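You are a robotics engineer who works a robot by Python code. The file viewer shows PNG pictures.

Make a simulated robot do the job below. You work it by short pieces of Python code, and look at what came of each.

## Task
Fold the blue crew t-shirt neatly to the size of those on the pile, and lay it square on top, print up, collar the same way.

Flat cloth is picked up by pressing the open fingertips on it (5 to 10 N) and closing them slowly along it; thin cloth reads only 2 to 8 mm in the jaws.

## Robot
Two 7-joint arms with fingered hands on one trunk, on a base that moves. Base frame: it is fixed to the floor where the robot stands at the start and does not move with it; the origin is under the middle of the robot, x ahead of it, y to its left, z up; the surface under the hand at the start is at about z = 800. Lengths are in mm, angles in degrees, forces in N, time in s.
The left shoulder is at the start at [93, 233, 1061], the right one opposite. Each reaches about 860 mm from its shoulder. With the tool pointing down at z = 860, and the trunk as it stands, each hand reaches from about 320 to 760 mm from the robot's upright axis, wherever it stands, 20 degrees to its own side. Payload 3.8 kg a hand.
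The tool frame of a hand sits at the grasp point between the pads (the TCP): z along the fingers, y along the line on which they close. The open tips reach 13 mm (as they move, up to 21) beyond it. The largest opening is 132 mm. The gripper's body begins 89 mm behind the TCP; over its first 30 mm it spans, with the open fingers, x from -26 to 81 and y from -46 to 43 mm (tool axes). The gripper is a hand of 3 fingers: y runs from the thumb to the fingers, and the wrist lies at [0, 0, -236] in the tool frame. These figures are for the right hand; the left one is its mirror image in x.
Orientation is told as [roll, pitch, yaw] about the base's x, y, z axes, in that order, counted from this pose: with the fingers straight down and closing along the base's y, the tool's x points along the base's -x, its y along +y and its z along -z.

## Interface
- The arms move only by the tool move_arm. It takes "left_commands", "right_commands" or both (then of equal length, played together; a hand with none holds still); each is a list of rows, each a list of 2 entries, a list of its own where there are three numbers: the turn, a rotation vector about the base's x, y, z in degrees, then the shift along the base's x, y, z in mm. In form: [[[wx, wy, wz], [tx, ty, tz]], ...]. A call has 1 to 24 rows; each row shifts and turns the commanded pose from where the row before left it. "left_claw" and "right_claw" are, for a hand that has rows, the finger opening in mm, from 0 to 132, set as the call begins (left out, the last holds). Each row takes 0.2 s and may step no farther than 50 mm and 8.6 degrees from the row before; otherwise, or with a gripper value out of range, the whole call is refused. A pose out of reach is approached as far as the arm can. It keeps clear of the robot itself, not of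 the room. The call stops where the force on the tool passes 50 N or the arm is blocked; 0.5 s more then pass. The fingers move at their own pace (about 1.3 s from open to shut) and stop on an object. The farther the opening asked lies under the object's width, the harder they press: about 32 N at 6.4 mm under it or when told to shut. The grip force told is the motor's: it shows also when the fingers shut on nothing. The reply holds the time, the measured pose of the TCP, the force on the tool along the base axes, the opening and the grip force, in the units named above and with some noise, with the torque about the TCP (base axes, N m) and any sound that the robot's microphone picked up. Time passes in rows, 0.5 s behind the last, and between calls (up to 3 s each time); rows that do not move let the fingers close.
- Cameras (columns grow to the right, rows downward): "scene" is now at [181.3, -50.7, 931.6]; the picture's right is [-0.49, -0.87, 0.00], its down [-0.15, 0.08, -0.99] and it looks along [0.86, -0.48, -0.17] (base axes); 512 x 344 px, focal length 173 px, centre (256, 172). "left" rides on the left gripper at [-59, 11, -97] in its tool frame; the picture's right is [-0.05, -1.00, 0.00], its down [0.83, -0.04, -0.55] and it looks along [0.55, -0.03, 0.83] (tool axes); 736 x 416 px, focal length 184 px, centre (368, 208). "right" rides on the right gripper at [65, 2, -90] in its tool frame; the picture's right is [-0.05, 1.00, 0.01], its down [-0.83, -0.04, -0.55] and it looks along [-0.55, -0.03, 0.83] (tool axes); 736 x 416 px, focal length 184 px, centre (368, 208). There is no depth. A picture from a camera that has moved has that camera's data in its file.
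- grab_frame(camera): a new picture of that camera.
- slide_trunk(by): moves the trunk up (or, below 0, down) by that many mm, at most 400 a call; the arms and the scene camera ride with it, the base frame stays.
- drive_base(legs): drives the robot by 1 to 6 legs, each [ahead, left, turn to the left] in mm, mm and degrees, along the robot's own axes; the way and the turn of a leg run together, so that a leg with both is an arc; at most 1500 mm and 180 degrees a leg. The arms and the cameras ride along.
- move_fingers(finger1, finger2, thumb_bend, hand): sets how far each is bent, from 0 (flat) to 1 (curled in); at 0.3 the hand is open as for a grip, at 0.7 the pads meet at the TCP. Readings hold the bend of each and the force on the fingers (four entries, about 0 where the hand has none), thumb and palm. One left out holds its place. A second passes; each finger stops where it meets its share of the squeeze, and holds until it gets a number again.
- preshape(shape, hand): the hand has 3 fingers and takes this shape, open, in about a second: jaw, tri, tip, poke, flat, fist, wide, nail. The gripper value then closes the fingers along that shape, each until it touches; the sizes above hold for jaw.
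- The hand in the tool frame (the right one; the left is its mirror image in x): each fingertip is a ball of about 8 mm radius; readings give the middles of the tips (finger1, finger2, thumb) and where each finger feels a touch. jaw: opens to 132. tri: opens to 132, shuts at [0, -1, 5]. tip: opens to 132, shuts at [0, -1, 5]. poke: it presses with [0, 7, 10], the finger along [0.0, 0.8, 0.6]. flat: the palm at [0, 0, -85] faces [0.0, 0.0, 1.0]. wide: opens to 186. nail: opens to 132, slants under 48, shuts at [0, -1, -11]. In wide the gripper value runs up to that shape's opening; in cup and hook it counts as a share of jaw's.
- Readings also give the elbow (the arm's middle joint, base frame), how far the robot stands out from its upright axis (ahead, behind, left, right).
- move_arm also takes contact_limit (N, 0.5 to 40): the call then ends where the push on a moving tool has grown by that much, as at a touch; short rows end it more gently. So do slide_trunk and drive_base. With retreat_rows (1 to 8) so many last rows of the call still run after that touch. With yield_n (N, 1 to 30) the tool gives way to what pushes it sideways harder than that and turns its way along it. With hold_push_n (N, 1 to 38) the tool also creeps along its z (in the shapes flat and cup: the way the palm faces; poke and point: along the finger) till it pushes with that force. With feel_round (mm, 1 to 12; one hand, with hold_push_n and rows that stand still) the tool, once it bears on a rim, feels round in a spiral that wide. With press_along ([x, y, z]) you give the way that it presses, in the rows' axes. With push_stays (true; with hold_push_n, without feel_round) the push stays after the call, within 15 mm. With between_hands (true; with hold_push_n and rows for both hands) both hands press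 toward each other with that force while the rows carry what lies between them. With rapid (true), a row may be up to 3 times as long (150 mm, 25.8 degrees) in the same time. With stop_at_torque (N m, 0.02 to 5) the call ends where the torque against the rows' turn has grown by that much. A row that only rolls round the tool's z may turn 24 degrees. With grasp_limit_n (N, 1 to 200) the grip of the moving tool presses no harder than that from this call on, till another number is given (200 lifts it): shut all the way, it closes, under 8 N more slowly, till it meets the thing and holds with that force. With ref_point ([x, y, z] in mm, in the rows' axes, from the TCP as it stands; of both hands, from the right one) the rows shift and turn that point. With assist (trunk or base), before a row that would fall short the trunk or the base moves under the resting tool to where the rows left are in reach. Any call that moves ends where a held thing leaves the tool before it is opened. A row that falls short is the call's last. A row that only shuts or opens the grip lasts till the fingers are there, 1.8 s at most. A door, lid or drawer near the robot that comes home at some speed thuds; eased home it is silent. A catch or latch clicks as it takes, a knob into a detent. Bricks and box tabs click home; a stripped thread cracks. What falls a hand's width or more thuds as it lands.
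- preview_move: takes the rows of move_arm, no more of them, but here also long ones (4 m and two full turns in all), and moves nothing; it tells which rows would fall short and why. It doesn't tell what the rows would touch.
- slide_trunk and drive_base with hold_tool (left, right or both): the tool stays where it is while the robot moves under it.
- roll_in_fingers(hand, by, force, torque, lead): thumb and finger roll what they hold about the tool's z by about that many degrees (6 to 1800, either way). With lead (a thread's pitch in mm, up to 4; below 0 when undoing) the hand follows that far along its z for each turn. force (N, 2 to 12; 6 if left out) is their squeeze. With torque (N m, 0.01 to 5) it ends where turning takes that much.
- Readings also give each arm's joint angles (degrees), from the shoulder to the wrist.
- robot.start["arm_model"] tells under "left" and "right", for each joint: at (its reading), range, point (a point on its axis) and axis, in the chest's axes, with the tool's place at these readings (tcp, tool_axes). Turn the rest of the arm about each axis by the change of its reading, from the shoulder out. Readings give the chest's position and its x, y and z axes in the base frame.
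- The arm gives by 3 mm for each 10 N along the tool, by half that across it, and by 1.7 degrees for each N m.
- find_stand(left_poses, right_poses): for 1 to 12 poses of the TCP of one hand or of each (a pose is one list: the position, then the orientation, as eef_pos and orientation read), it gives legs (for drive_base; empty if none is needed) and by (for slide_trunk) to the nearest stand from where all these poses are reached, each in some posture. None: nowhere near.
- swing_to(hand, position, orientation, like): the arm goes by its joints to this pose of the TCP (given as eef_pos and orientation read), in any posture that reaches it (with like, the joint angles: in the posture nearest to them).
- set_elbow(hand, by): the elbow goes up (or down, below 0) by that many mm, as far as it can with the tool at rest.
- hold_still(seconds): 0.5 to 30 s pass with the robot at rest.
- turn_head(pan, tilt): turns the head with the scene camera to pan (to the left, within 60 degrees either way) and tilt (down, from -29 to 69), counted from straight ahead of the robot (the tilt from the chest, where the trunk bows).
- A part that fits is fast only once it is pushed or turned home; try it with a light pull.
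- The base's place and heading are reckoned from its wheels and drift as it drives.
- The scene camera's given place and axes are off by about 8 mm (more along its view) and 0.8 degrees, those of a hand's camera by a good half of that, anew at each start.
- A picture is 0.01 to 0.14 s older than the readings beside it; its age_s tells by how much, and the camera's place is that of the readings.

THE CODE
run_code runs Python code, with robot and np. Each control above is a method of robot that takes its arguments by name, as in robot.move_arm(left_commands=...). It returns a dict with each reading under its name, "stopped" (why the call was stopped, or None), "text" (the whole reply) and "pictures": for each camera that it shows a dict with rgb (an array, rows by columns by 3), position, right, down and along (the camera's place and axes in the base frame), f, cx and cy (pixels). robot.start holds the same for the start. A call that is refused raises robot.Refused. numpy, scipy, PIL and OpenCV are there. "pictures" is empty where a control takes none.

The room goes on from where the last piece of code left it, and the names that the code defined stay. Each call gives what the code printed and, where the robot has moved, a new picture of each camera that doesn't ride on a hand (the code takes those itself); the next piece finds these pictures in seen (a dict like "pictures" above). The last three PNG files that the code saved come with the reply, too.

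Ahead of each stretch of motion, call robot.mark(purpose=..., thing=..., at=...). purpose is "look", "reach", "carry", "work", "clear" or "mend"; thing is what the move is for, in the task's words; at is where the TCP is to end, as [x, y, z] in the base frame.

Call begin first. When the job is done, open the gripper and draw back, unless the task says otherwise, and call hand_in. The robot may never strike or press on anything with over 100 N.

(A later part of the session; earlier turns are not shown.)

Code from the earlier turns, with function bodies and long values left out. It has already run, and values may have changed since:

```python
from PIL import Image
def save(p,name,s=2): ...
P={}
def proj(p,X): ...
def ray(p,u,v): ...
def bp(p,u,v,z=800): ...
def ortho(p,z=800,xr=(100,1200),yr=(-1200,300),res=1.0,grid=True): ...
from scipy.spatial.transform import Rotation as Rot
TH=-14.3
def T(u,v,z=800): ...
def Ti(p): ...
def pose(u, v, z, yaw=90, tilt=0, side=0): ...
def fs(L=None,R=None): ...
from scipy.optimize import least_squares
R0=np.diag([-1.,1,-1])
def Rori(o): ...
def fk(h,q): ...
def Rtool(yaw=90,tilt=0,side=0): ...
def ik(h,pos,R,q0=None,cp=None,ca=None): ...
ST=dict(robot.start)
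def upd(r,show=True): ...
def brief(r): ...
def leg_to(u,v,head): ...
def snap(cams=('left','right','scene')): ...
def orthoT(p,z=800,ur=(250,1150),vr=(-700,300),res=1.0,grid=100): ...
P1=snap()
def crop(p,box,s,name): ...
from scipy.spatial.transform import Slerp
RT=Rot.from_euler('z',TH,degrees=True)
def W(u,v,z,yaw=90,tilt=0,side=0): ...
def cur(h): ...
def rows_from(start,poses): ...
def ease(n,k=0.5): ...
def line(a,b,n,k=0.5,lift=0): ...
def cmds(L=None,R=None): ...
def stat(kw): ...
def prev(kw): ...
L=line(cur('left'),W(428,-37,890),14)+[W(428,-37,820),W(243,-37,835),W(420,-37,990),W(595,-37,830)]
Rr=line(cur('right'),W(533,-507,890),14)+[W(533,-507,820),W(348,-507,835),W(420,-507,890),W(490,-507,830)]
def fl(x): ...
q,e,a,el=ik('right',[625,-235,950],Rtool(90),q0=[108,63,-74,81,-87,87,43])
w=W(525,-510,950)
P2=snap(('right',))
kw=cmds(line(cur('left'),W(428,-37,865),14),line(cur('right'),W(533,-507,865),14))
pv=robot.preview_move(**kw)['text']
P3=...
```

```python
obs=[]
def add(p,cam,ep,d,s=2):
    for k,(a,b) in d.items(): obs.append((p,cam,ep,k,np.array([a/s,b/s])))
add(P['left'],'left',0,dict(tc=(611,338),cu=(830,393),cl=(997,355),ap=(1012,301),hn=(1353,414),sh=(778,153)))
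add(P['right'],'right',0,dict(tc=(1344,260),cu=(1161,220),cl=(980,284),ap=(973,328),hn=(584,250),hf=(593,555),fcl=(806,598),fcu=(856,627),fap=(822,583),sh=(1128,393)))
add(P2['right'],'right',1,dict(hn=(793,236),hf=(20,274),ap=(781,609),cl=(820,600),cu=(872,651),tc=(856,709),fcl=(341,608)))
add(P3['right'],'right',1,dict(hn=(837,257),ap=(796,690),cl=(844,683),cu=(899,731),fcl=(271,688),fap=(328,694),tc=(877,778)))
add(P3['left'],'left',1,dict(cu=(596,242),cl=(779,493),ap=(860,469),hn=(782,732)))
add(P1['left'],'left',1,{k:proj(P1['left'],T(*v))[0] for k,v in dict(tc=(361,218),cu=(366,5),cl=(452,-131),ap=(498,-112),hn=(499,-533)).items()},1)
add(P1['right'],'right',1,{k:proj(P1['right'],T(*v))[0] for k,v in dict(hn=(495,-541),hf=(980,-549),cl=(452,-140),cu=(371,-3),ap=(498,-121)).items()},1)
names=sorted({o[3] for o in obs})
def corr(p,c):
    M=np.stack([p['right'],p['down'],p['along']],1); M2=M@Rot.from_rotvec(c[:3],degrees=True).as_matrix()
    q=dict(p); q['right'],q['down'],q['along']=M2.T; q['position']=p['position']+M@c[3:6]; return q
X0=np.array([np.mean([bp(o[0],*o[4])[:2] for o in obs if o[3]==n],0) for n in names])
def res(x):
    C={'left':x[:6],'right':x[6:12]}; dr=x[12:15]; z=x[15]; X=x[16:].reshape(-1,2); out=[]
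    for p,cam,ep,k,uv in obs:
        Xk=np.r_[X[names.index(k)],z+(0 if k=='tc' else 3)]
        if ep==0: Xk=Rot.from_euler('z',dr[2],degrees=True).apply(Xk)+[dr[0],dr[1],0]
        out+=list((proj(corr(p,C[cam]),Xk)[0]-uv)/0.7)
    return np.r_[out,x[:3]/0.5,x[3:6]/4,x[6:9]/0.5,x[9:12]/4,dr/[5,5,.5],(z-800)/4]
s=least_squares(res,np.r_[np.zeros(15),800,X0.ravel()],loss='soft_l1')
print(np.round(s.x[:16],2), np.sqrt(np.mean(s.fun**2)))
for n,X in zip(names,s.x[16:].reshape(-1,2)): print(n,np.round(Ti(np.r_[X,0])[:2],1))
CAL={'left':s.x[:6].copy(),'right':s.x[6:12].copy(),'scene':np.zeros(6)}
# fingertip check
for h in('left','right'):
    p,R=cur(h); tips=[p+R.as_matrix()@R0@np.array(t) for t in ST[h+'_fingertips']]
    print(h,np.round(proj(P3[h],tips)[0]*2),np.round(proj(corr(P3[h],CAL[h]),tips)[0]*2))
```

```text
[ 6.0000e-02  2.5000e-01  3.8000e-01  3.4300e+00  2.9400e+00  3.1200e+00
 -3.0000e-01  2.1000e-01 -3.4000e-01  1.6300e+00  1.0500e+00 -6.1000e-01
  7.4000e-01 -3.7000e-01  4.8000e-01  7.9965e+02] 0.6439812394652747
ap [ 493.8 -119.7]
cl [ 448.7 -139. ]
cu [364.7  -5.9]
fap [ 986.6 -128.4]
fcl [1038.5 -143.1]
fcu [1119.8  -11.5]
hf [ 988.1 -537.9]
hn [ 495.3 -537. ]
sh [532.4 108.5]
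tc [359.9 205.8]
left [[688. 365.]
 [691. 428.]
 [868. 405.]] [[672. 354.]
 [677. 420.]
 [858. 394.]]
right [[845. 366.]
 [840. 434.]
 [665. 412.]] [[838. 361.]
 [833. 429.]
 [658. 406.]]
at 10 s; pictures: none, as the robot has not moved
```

```python
Z=[[0,0,0],[0,0,0]]
def snapc(cams=('left','right','scene')):
    return {c:corr(p,CAL[c]) for c,p in snap(cams).items()}
kw=cmds(line(cur('left'),W(425,-37,821),4),line(cur('right'),W(529,-507,821),4))
r=upd(robot.move_arm(**kw))
r=upd(robot.move_arm(left_commands=[Z]*5,right_commands=[Z]*5,hold_push_n=7))
print(r['text'])
P4=snapc()
save(P4['left'],'a.png'); save(P4['right'],'b.png')
```

```text
t 11.4 stopped None base [-159.9, -240.3, -14.8]
  left uvz [425.3 -36.4 820.9] ori [0.0, 0.1, 75.4] F [0.0, 0.6, 0.0] w 40.1 g 0.1 q [113  76 -83 105 -83  81  54]
  right uvz [ 528.7 -506.6  821.2] ori [0.3, 0.0, 75.7] F [-0.7, 0.2, 0.0] w 40.0 g 0.1 q [112  60 -78  73 -84  87  38]
t 12.9 stopped None base [-159.9, -240.4, -14.8]
  left uvz [425.1 -36.9 813.5] ori [0.0, 0.1, 75.4] F [0.5, 1.4, 8.4] w 39.8 g 0.1 q [112  75 -83 104 -84  80  54]
  right uvz [ 528.8 -506.6  813.3] ori [0.2, -0.1, 75.6] F [0.3, -1.0, 8.2] w 39.6 g 0.2 q [111  59 -78  73 -85  86  38]
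clock: 12.9
left_eef_pos: [402.8, -140.8, 813.5]
left_orientation: [0.0, 0.1, 75.4]
left_force: [0.5, 1.4, 8.4]
left_mean force: [0.4, 0.79, 4.06]
left_wrist_torque: [-0.03, 0.27, 0.01]
left_width: 39.8
left_gripper_force: 0.1
left_shape: jaw
left_bend: [0.58, 0.58, 0.58]
left_finger forces: [0.2, 0.0, 0.1, 0.0, 0.1, 0.0]
left_fingertips: [[-11.4, 27.3, 4.1], [11.9, 27.0, 4.8], [-0.1, -29.3, 4.4]]
left_joint angles: [112.2, 75.4, -83.4, 104.5, -83.6, 80.1, 53.8]
left_elbow: [268.0, 122.0, 1097.0]
right_eef_pos: [387.3, -621.5, 813.3]
right_orientation: [0.2, -0.1, 75.6]
right_force: [0.3, -1.0, 8.2]
right_mean force: [-0.16, -0.41, 3.63]
right_wrist_torque: [0.07, 0.18, 0.02]
right_width: 39.6
right_gripper_force: 0.2
right_shape: jaw
right_bend: [0.59, 0.59, 0.58]
right_finger forces: [0.0, 0.0, 0.0, 0.0, 0.1, 0.1]
right_fingertips: [[12.4, 26.4, 5.4], [-12.1, 27.2, 5.0], [0.1, -28.8, 3.8]]
right_joint angles: [111.1, 59.2, -78.5, 72.7, -84.9, 85.8, 38.0]
right_elbow: [105.0, -714.0, 1068.8]
left joints allow a turn about the tool's z of: [220.0, -120.0]
right joints allow a turn about the tool's z of: [130.0, -210.0]
trunk travel left (down, up): [-350.0, 132.0]
robot x, y, heading: [-159.9, -240.4, -14.8]
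stands out: [700.0, 280.0, 530.0, 460.0]
chest position: [-116.1, -252.3, 1048.8]
chest axes: [[0.846, -0.221, -0.4852], [0.2527, 0.9675, 0.0], [0.4695, -0.1226, 0.8744]]
head pan, tilt: [-29.4, 9.8]
at 13 s; pictures: scene, a.png, b.png
```

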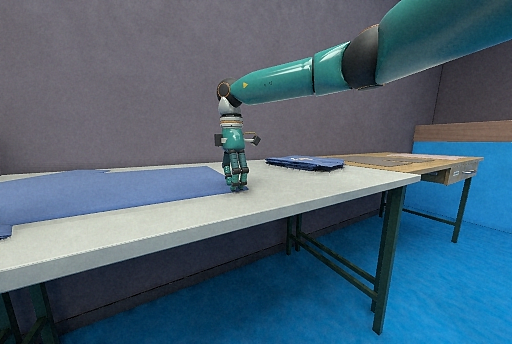

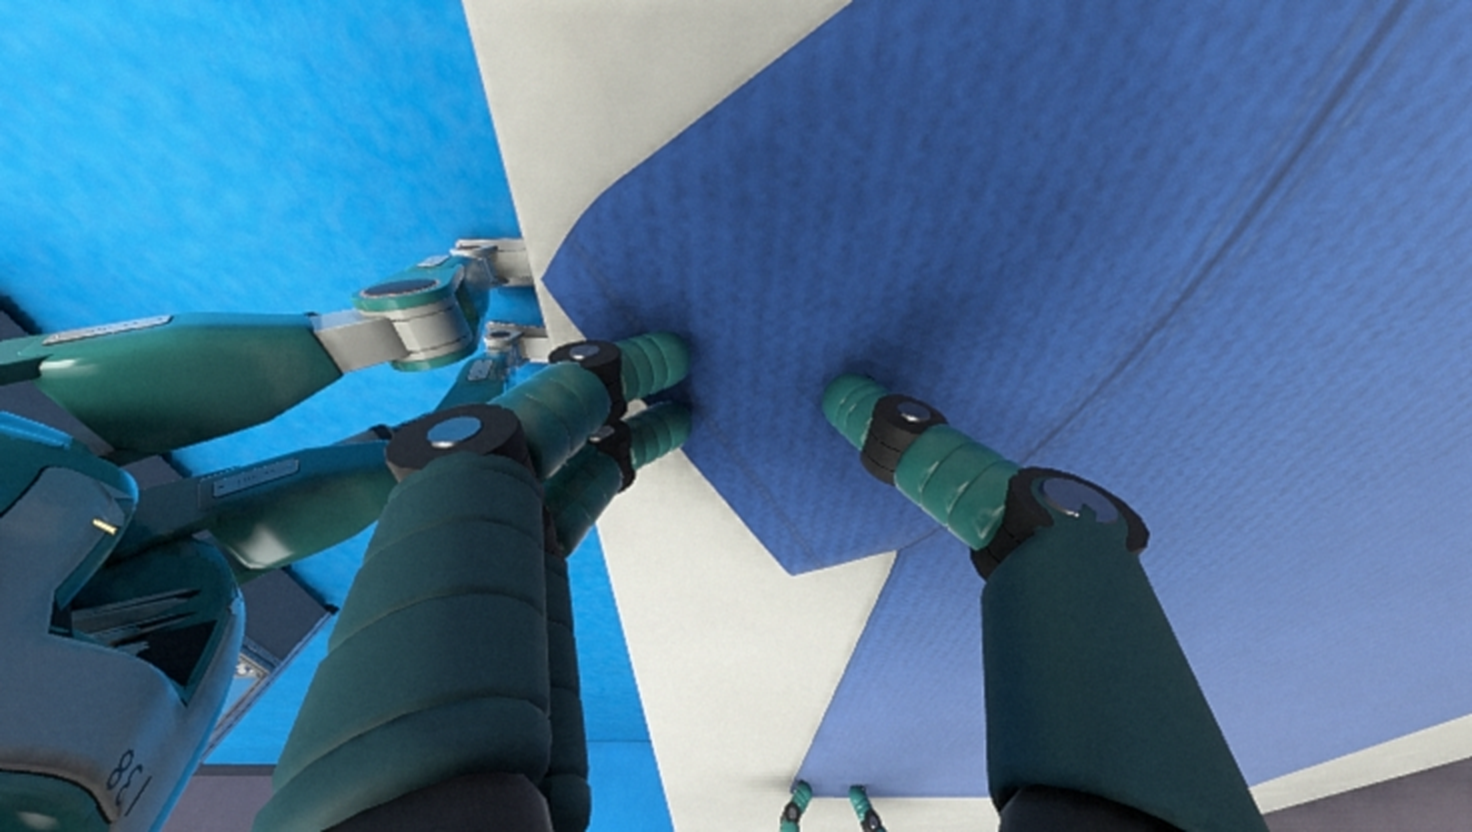

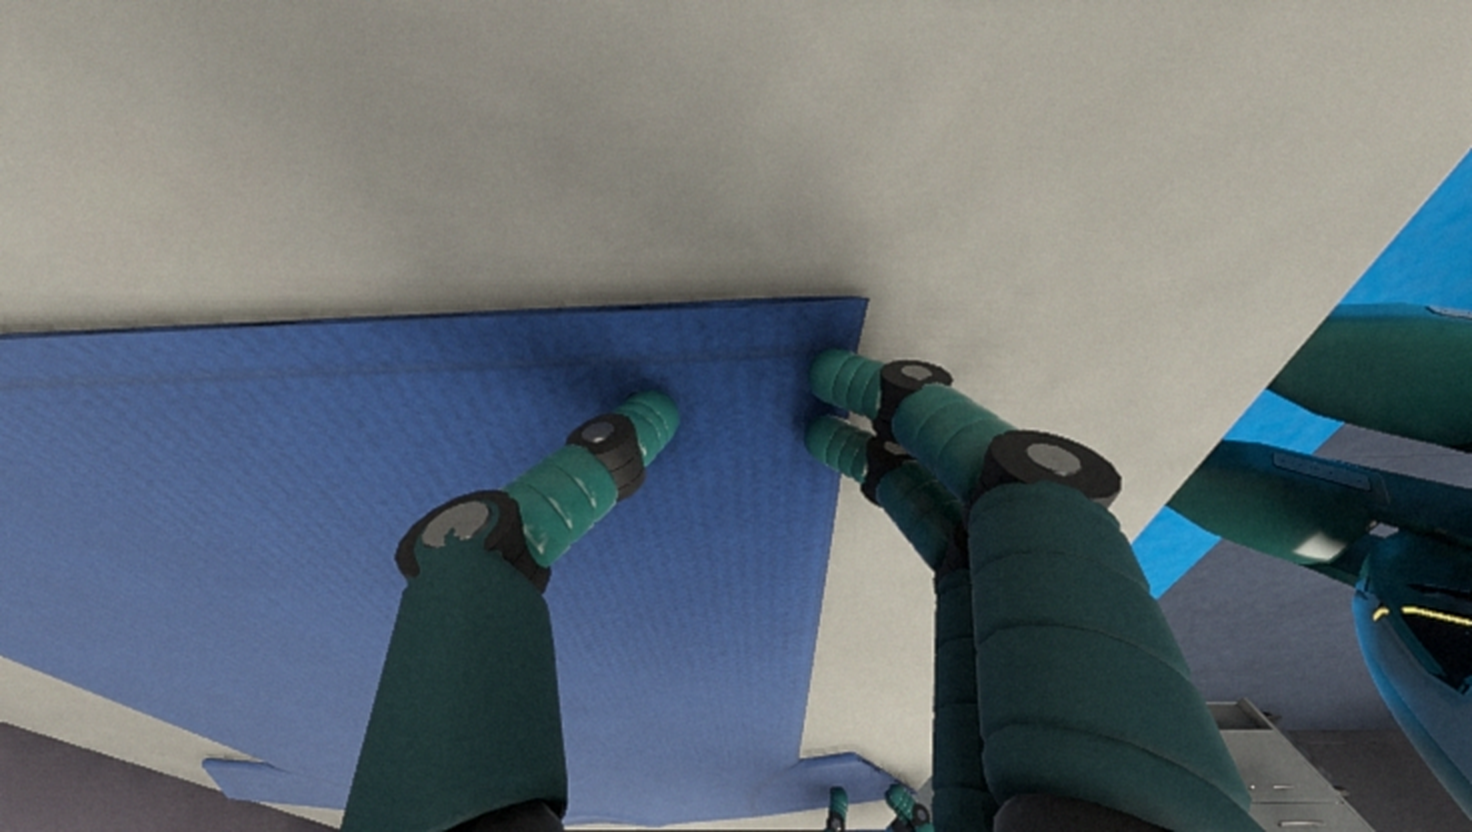

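```python
robot.mark(purpose='work',thing='blue crew t-shirt: pinch near sleeve and hem corner',at=fl(T(529,-507,813)))
r=upd(robot.move_arm(left_commands=[Z]*8,right_commands=[Z]*8,hold_push_n=7,left_claw=0,right_claw=0,grasp_limit_n=7.5))
print(r['text'])
P5=snapc()
save(P5['left'],'a.png'); save(P5['right'],'b.png')
```

```text
t 15.0 stopped None base [-160.0, -240.3, -14.8]
  left uvz [424.9 -37.8 814.4] ori [-0.3, 0.1, 75.5] F [-1.1, 1.3, 9.2] w 0.0 g 0.0 q [112  75 -83 105 -84  80  54]
  right uvz [ 528.8 -506.3  814.5] ori [0.1, -0.1, 75.7] F [-2.5, 0.8, 9.0] w 0.0 g 0.0 q [111  59 -78  73 -85  86  38]
clock: 15.0
left_eef_pos: [402.4, -141.6, 814.4]
left_orientation: [-0.3, 0.1, 75.5]
left_force: [-1.1, 1.3, 9.2]
left_mean force: [0.23, 0.31, 7.16]
left_wrist_torque: [-0.1, 0.13, 0.03]
left_width: 0.0
left_gripper_force: 0.0
left_shape: jaw
left_bend: [0.7, 0.7, 0.7]
left_finger forces: [0.1, 0.1, 0.0, 0.0, 0.0, 0.0]
left_fingertips: [[-12.0, 6.5, 6.0], [12.8, 6.4, 5.9], [-0.2, -9.0, 4.7]]
left_joint angles: [112.2, 75.4, -83.3, 104.7, -83.8, 80.0, 54.1]
left_elbow: [268.0, 122.0, 1097.0]
right_eef_pos: [387.4, -621.2, 814.5]
right_orientation: [0.1, -0.1, 75.7]
right_force: [-2.5, 0.8, 9.0]
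right_mean force: [-0.67, -0.02, 7.29]
right_wrist_torque: [-0.03, -0.04, 0.01]
right_width: 0.0
right_gripper_force: 0.0
right_shape: jaw
right_bend: [0.7, 0.7, 0.7]
right_finger forces: [0.1, 0.0, 0.0, 0.1, 0.0, 0.1]
right_fingertips: [[11.8, 8.0, 6.3], [-11.4, 8.1, 6.5], [-0.5, -11.3, 6.1]]
right_joint angles: [111.1, 59.2, -78.4, 72.9, -84.9, 85.8, 38.0]
right_elbow: [104.9, -714.0, 1070.2]
left joints allow a turn about the tool's z of: [220.0, -120.0]
right joints allow a turn about the tool's z of: [130.0, -210.0]
trunk travel left (down, up): [-350.0, 132.0]
robot x, y, heading: [-160.0, -240.3, -14.8]
stands out: [680.0, 280.0, 530.0, 460.0]
chest position: [-116.5, -252.2, 1048.8]
chest axes: [[0.8462, -0.221, -0.4849], [0.2527, 0.9675, 0.0], [0.4692, -0.1225, 0.8746]]
head pan, tilt: [-29.4, 9.8]
at 15 s; pictures: scene, a.png, b.png
```

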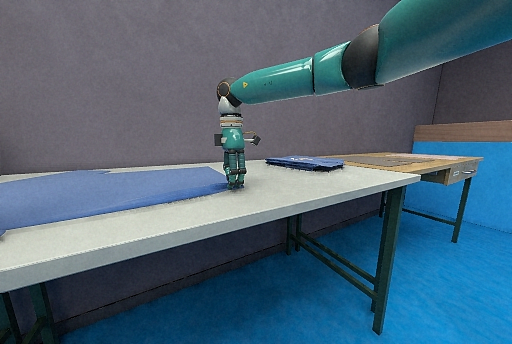

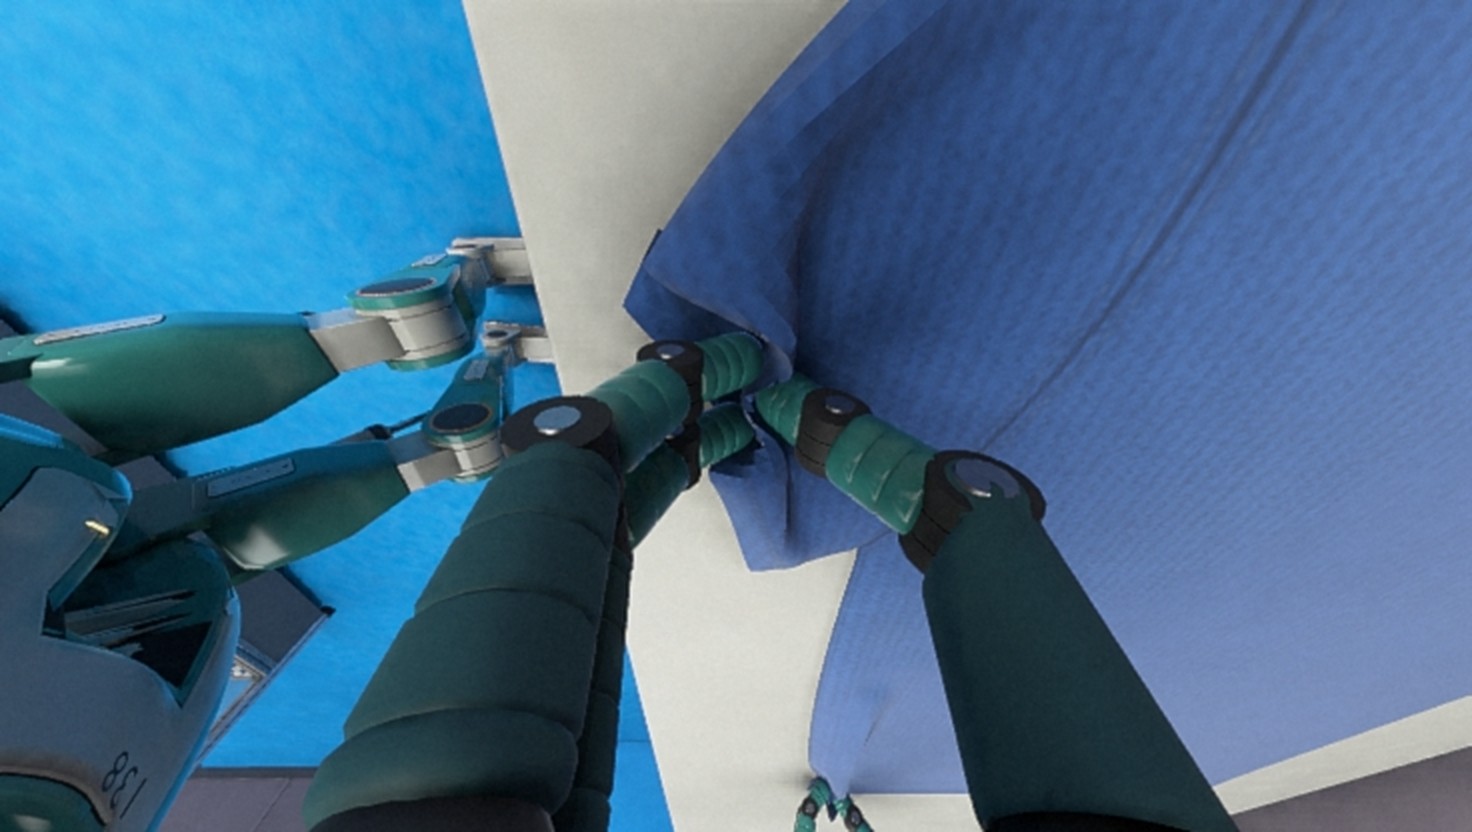

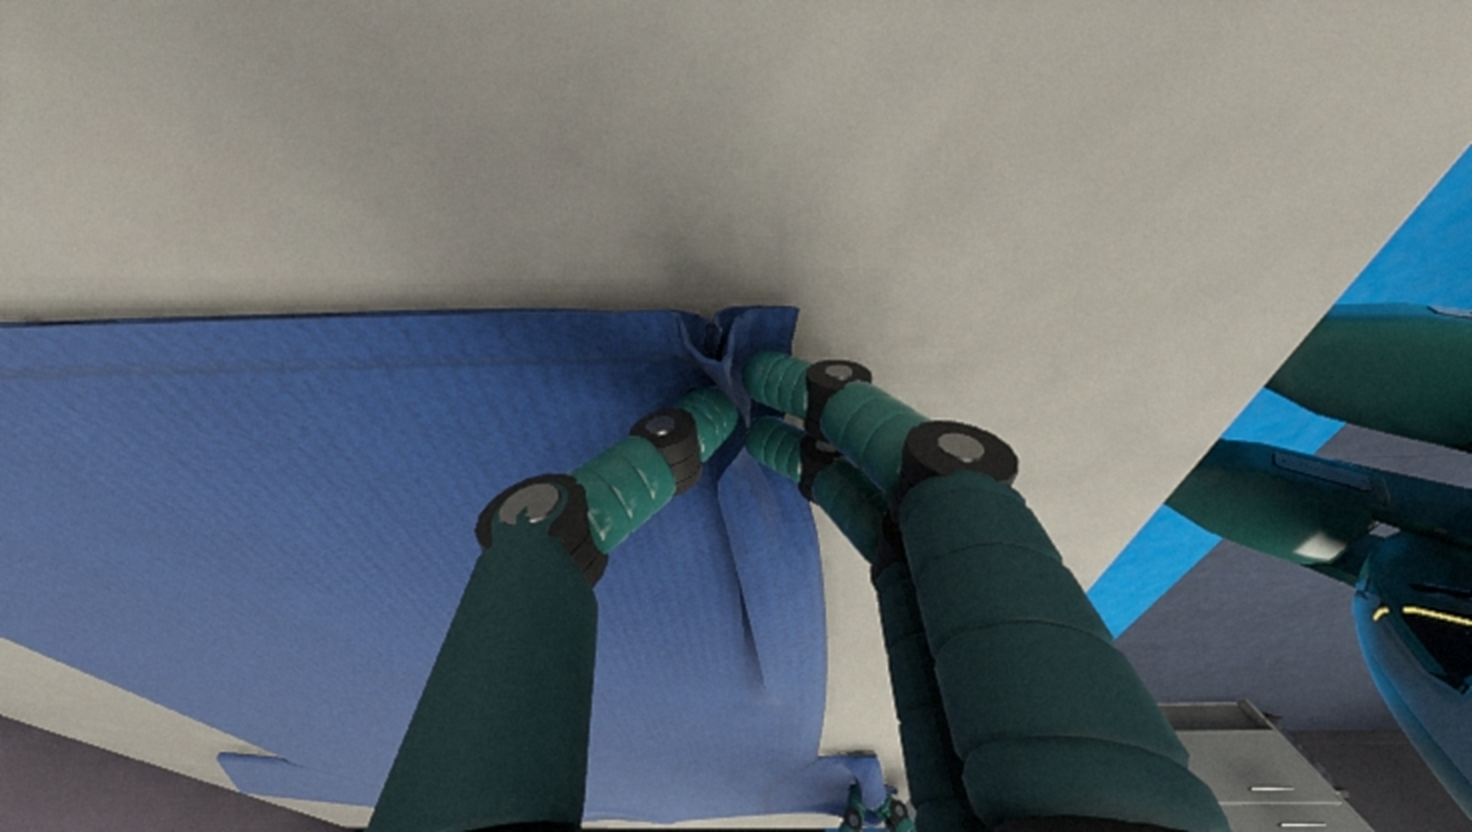

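```python
robot.mark(purpose='work',thing='blue crew t-shirt: draw it nearer',at=fl(T(344,-507,832)))
aL,aR=W(422,-37,826),W(526,-507,826)
L=[cur('left')]*2+line(cur('left'),aL,2,0)+line(aL,W(240,-37,835),10,0.7)
Rr=[cur('right')]*2+line(cur('right'),aR,2,0)+line(aR,W(344,-507,832),10,0.7)
kw=cmds(L,Rr); prev(kw)
r=upd(robot.move_arm(**kw,left_claw=0,right_claw=0,grasp_limit_n=200))
print(r['left_fingertips'],r['right_fingertips'],r['left_finger forces'],r['right_finger forces'])
P6=snapc()
save(P6['left'],'a.png'); save(P6['right'],'b.png')
```

```text
left_commands 14 max turn 0.2 max step 25.2
right_commands 14 max turn 0.1 max step 25.2
every row is in reach
left fingertips at the last pose, as now bent (base frame): [[222.0, -81.0, 824.0], [216.0, -104.0, 824.0], [233.0, -96.0, 825.0]]
right fingertips at the last pose, as now bent (base frame): [[198.0, -587.0, 821.0], [205.0, -564.0, 821.0], [220.0, -580.0, 822.0]]
t 19.2 stopped None base [-159.9, -240.3, -14.8]
  left uvz [240.1 -35.3 830.4] ori [0.3, -0.3, 75.8] F [0.5, -0.3, 0.0] w 0.0 g 31.6 q [ 70  82 -31 144 -86  99  79]
  right uvz [ 344.  -507.3  827.6] ori [0.1, 0.1, 75.6] F [-0.1, 0.7, -0.2] w 0.0 g 32.6 q [108  83 -76 123 -84  83  65]
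[[-12.5, 3.7, 5.4], [12.3, 4.4, 4.9], [0.3, -8.0, 4.2]] [[11.9, 4.1, 4.4], [-12.2, 3.8, 4.5], [0.6, -9.4, 2.6]] [0.0, 0.1, 0.0, 0.0, 0.1, 0.0] [0.1, 0.1, 0.0, 0.0, 0.0, 0.1]
at 19 s; pictures: scene, a.png, b.png
```

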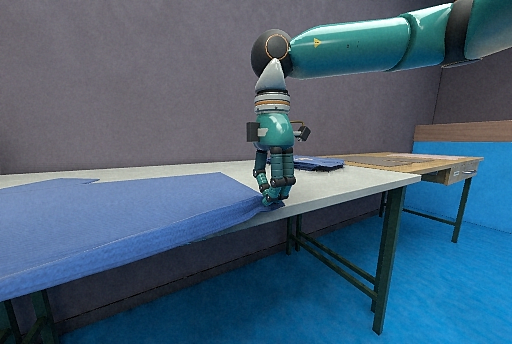

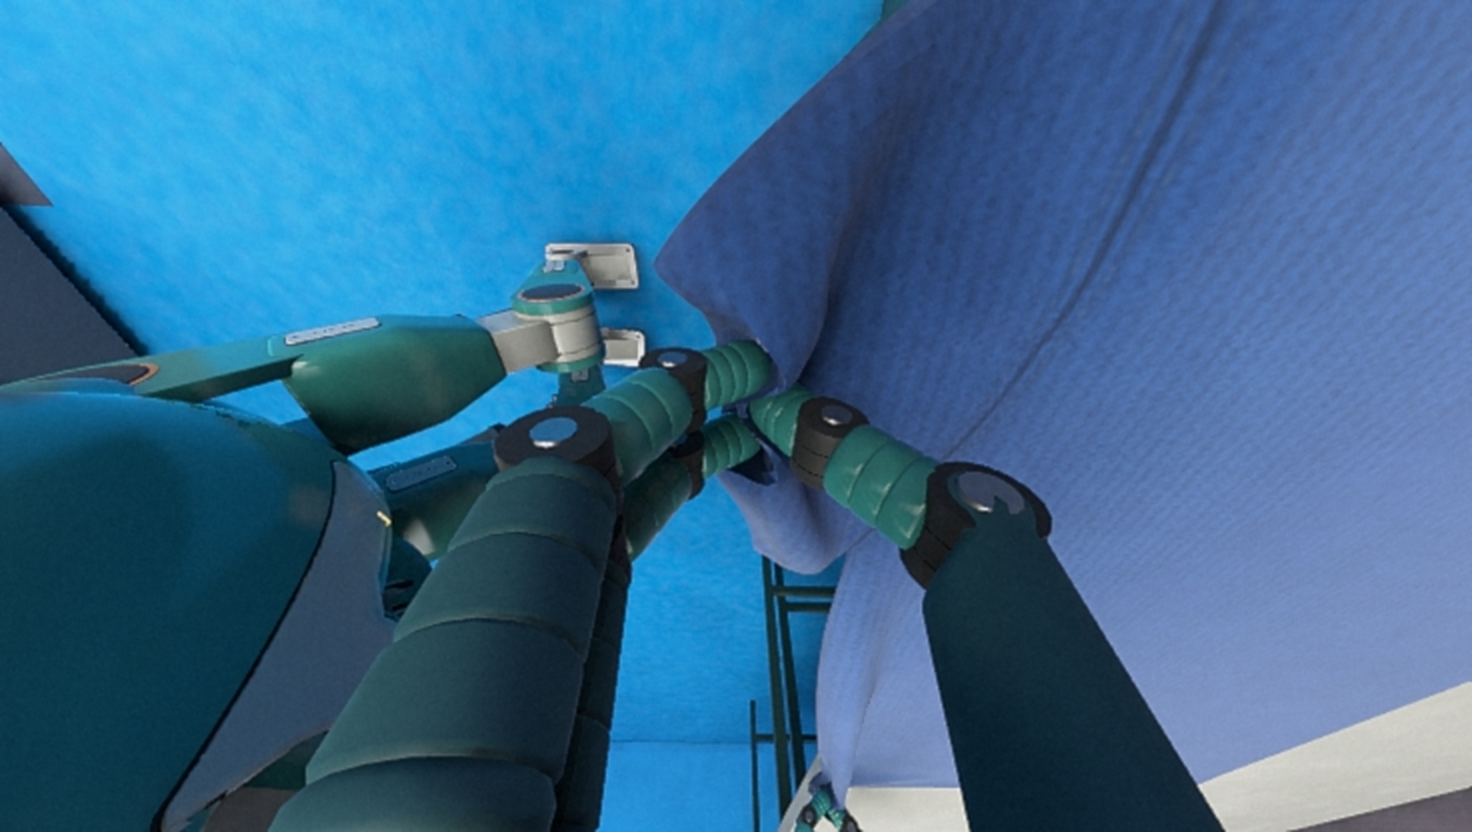

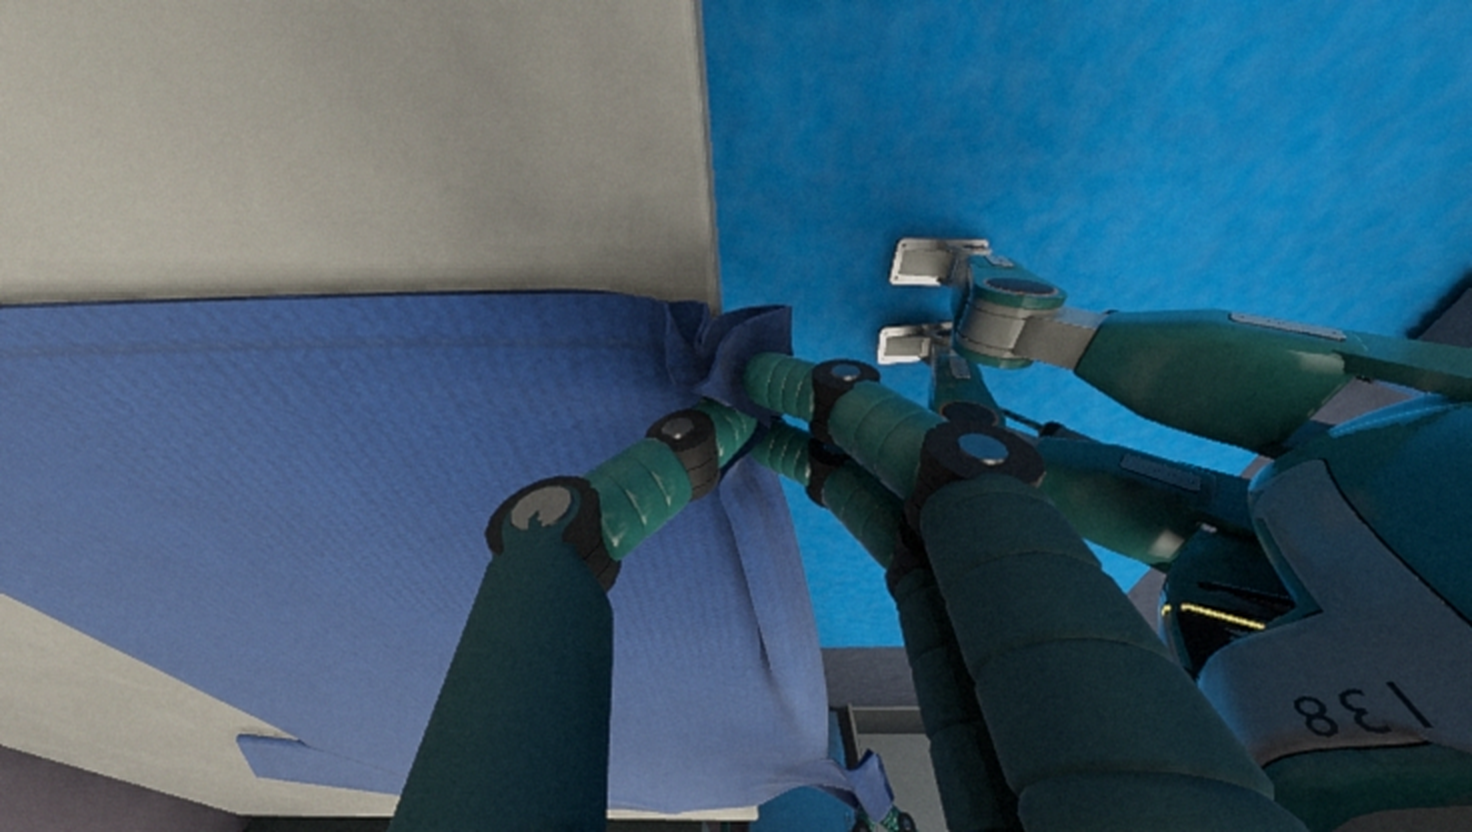

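```python
for c,n in(('left','a'),('right','b')): Image.fromarray(orthoT(P6[c],z=803,ur=(100,1050),vr=(-700,300),res=0.8)).save(n+'.png')
Image.fromarray(orthoT(P6['scene'],z=803,ur=(100,1050),vr=(-700,300),res=0.8)).save('c.png')
```

```text
at 19 s; pictures: a.png, b.png, c.png
```

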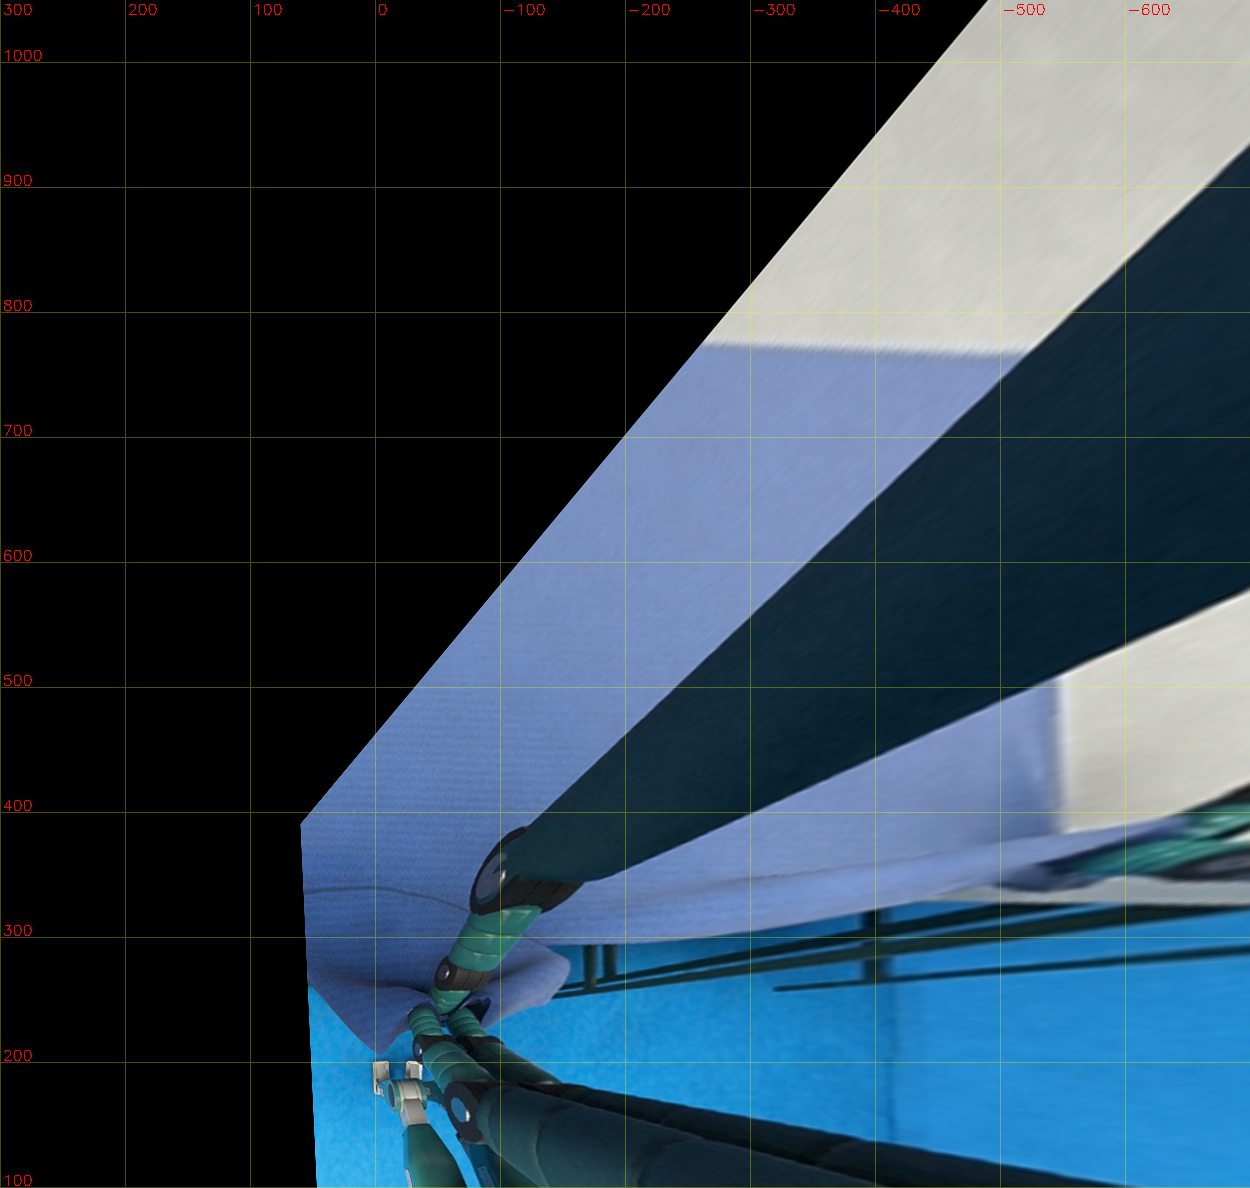

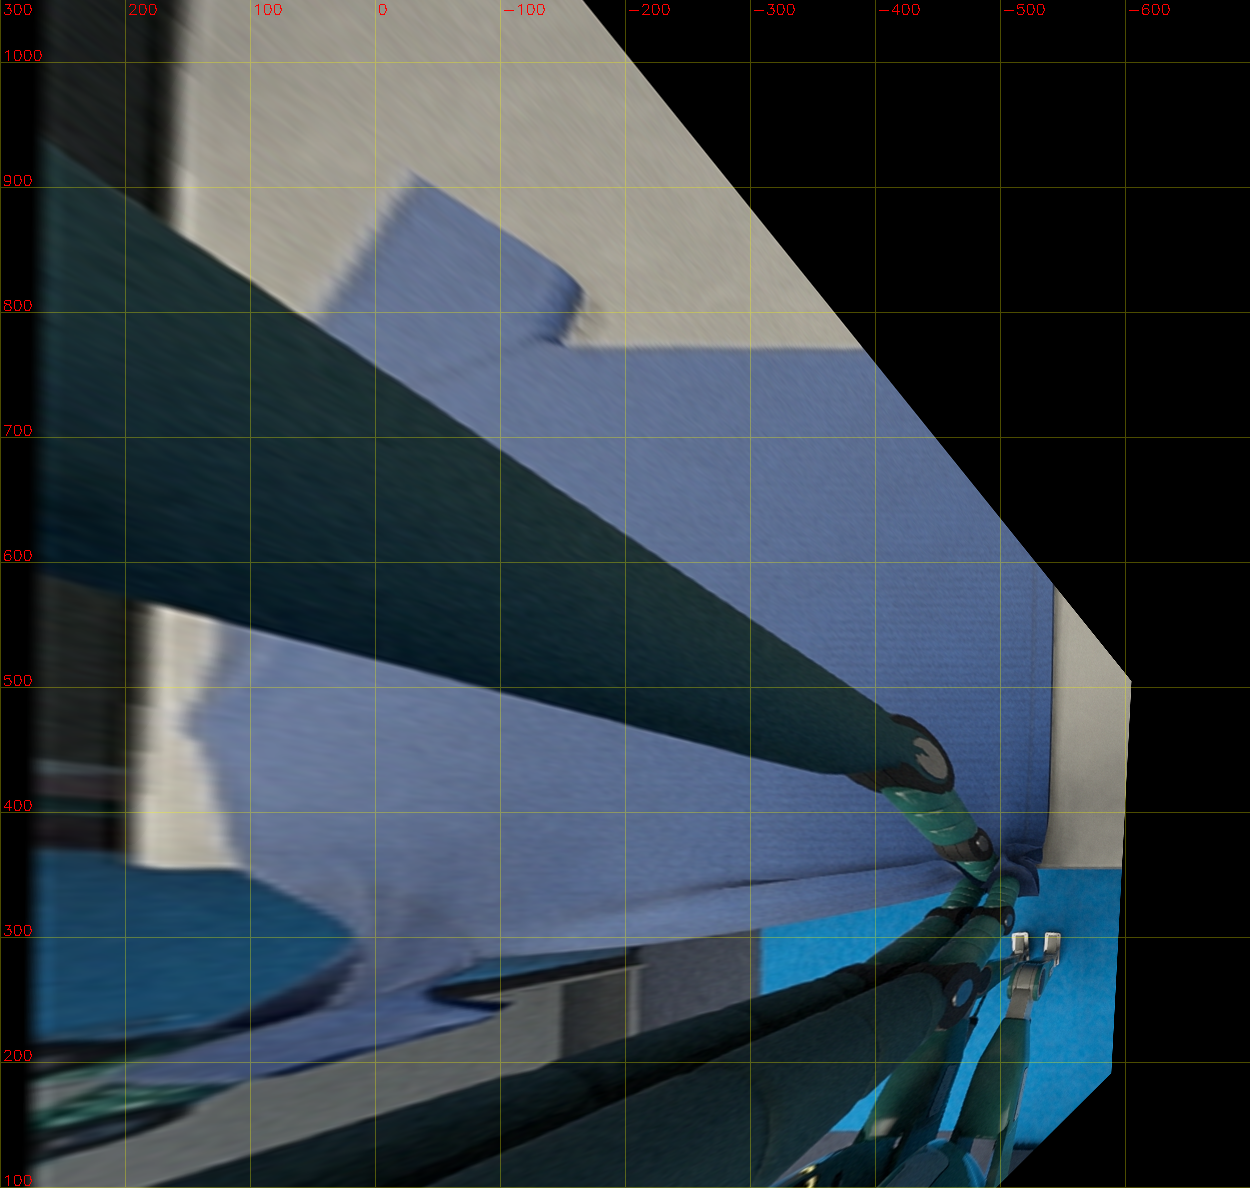

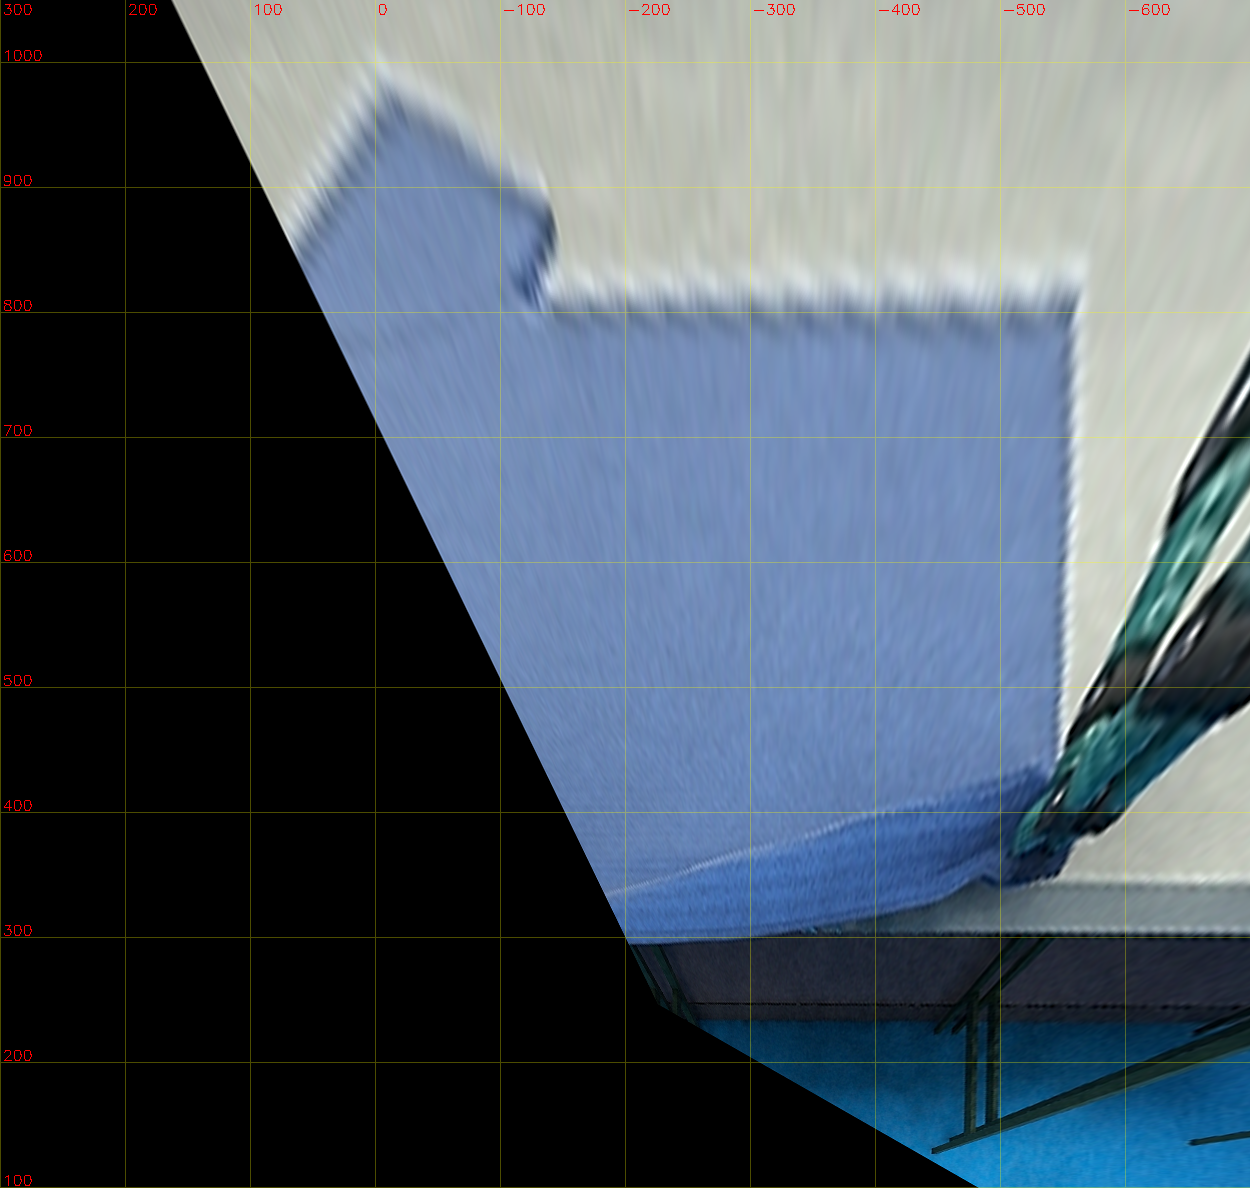

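```python
def Wt(u,v,z,yaw=90,tilt=0,side=0,off=10):
    p,R=W(u,v,z,yaw,tilt,side); return (p-off*(R.as_matrix()@R0[:,2]),R)
def arc(u0,z0,u1,z1,uh,zh,n,v0,v1,t0,t1,yaw=90,pw=1.45,k=0.5,hs=1.0):
    # fingertip path about a hinge line along v
    def pol(u,z):
        a=np.arctan2(z-zh,u-uh); return a,(abs(u-uh)**pw+abs((z-zh)/hs)**pw)**(1/pw)
    a0,r0=pol(u0,z0); a1,r1=pol(u1,z1); out=[]
    for s in ease(n,k):
        a=a0+(a1-a0)*s; r=(r0+(r1-r0)*s)/(abs(np.cos(a))**pw+abs(np.sin(a)/hs)**pw)**(1/pw)
        out.append(Wt(uh+r*np.cos(a),v0+(v1-v0)*s,zh+r*np.sin(a),yaw,t0+(t1-t0)*s))
    return out
L=arc(240,820.4,530,820,387,805,18,-35.5,-36,0,-17)
Rr=arc(344,817.6,426,820,387,805,18,-507.3,-508,0,-35)
kw=cmds(L,Rr); prev(kw)
print(np.round([Ti(p[0]) for p in L])); print(np.round([Ti(p[0]) for p in Rr]))
```

```text
left_commands 18 max turn 1.2 max step 31.3
right_commands 18 max turn 2.5 max step 8.6
every row is in reach
left fingertips at the last pose, as now bent (base frame): [[505.0, -154.0, 826.0], [500.0, -177.0, 827.0], [514.0, -168.0, 823.0]]
right fingertips at the last pose, as now bent (base frame): [[285.0, -610.0, 826.0], [290.0, -586.0, 825.0], [298.0, -601.0, 820.0]]
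[[246. -36. 843.]
 [254. -36. 858.]
 [265. -36. 874.]
 [278. -36. 890.]
 [294. -36. 907.]
 [312. -36. 923.]
 [333. -36. 939.]
 [359. -36. 954.]
 [388. -36. 964.]
 [418. -36. 953.]
 [443. -36. 938.]
 [464. -36. 922.]
 [482. -36. 905.]
 [497. -36. 889.]
 [510. -36. 872.]
 [520. -36. 857.]
 [528. -36. 842.]
 [533. -36. 830.]]
[[ 346. -507.  831.]
 [ 349. -507.  834.]
 [ 352. -507.  838.]
 [ 356. -507.  842.]
 [ 361. -507.  846.]
 [ 367. -508.  850.]
 [ 373. -508.  854.]
 [ 380. -508.  858.]
 [ 388. -508.  861.]
 [ 397. -508.  859.]
 [ 404. -508.  855.]
 [ 410. -508.  851.]
 [ 416. -508.  847.]
 [ 420. -508.  842.]
 [ 424. -508.  838.]
 [ 427. -508.  834.]
 [ 430. -508.  831.]
 [ 432. -508.  828.]]
at 22 s; pictures: scene
```

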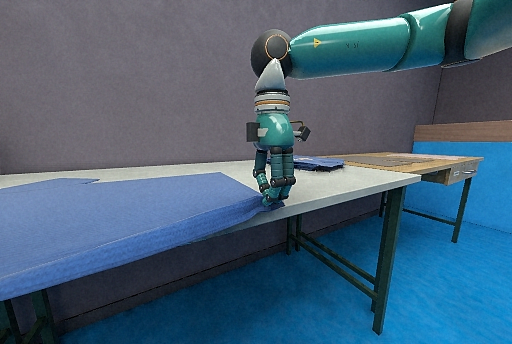

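```python
robot.mark(purpose='work',thing='blue crew t-shirt: fold the near side in',at=fl(Rr[-1][0]))
r=upd(robot.move_arm(**kw))
P7=snapc()
save(P7['left'],'a.png'); save(P7['right'],'b.png'); save(P7['scene'],'c.png',3)
```

```text
t 26.5 stopped None base [-159.9, -240.4, -14.8]
  left uvz [532.5 -36.9 828.7] ori [16.7, 0.1, 75.8] F [0.2, 0.4, 0.3] w 0.0 g 32.0 q [115  46 -81  41 -77 103  22]
  right uvz [ 431.4 -508.7  827.2] ori [35.3, -0.2, 75.9] F [-0.1, 0.0, -0.1] w 0.0 g 31.7 q [116  52 -92  57 -59 109  30]
at 27 s; pictures: scene, a.png, b.png, c.png
```

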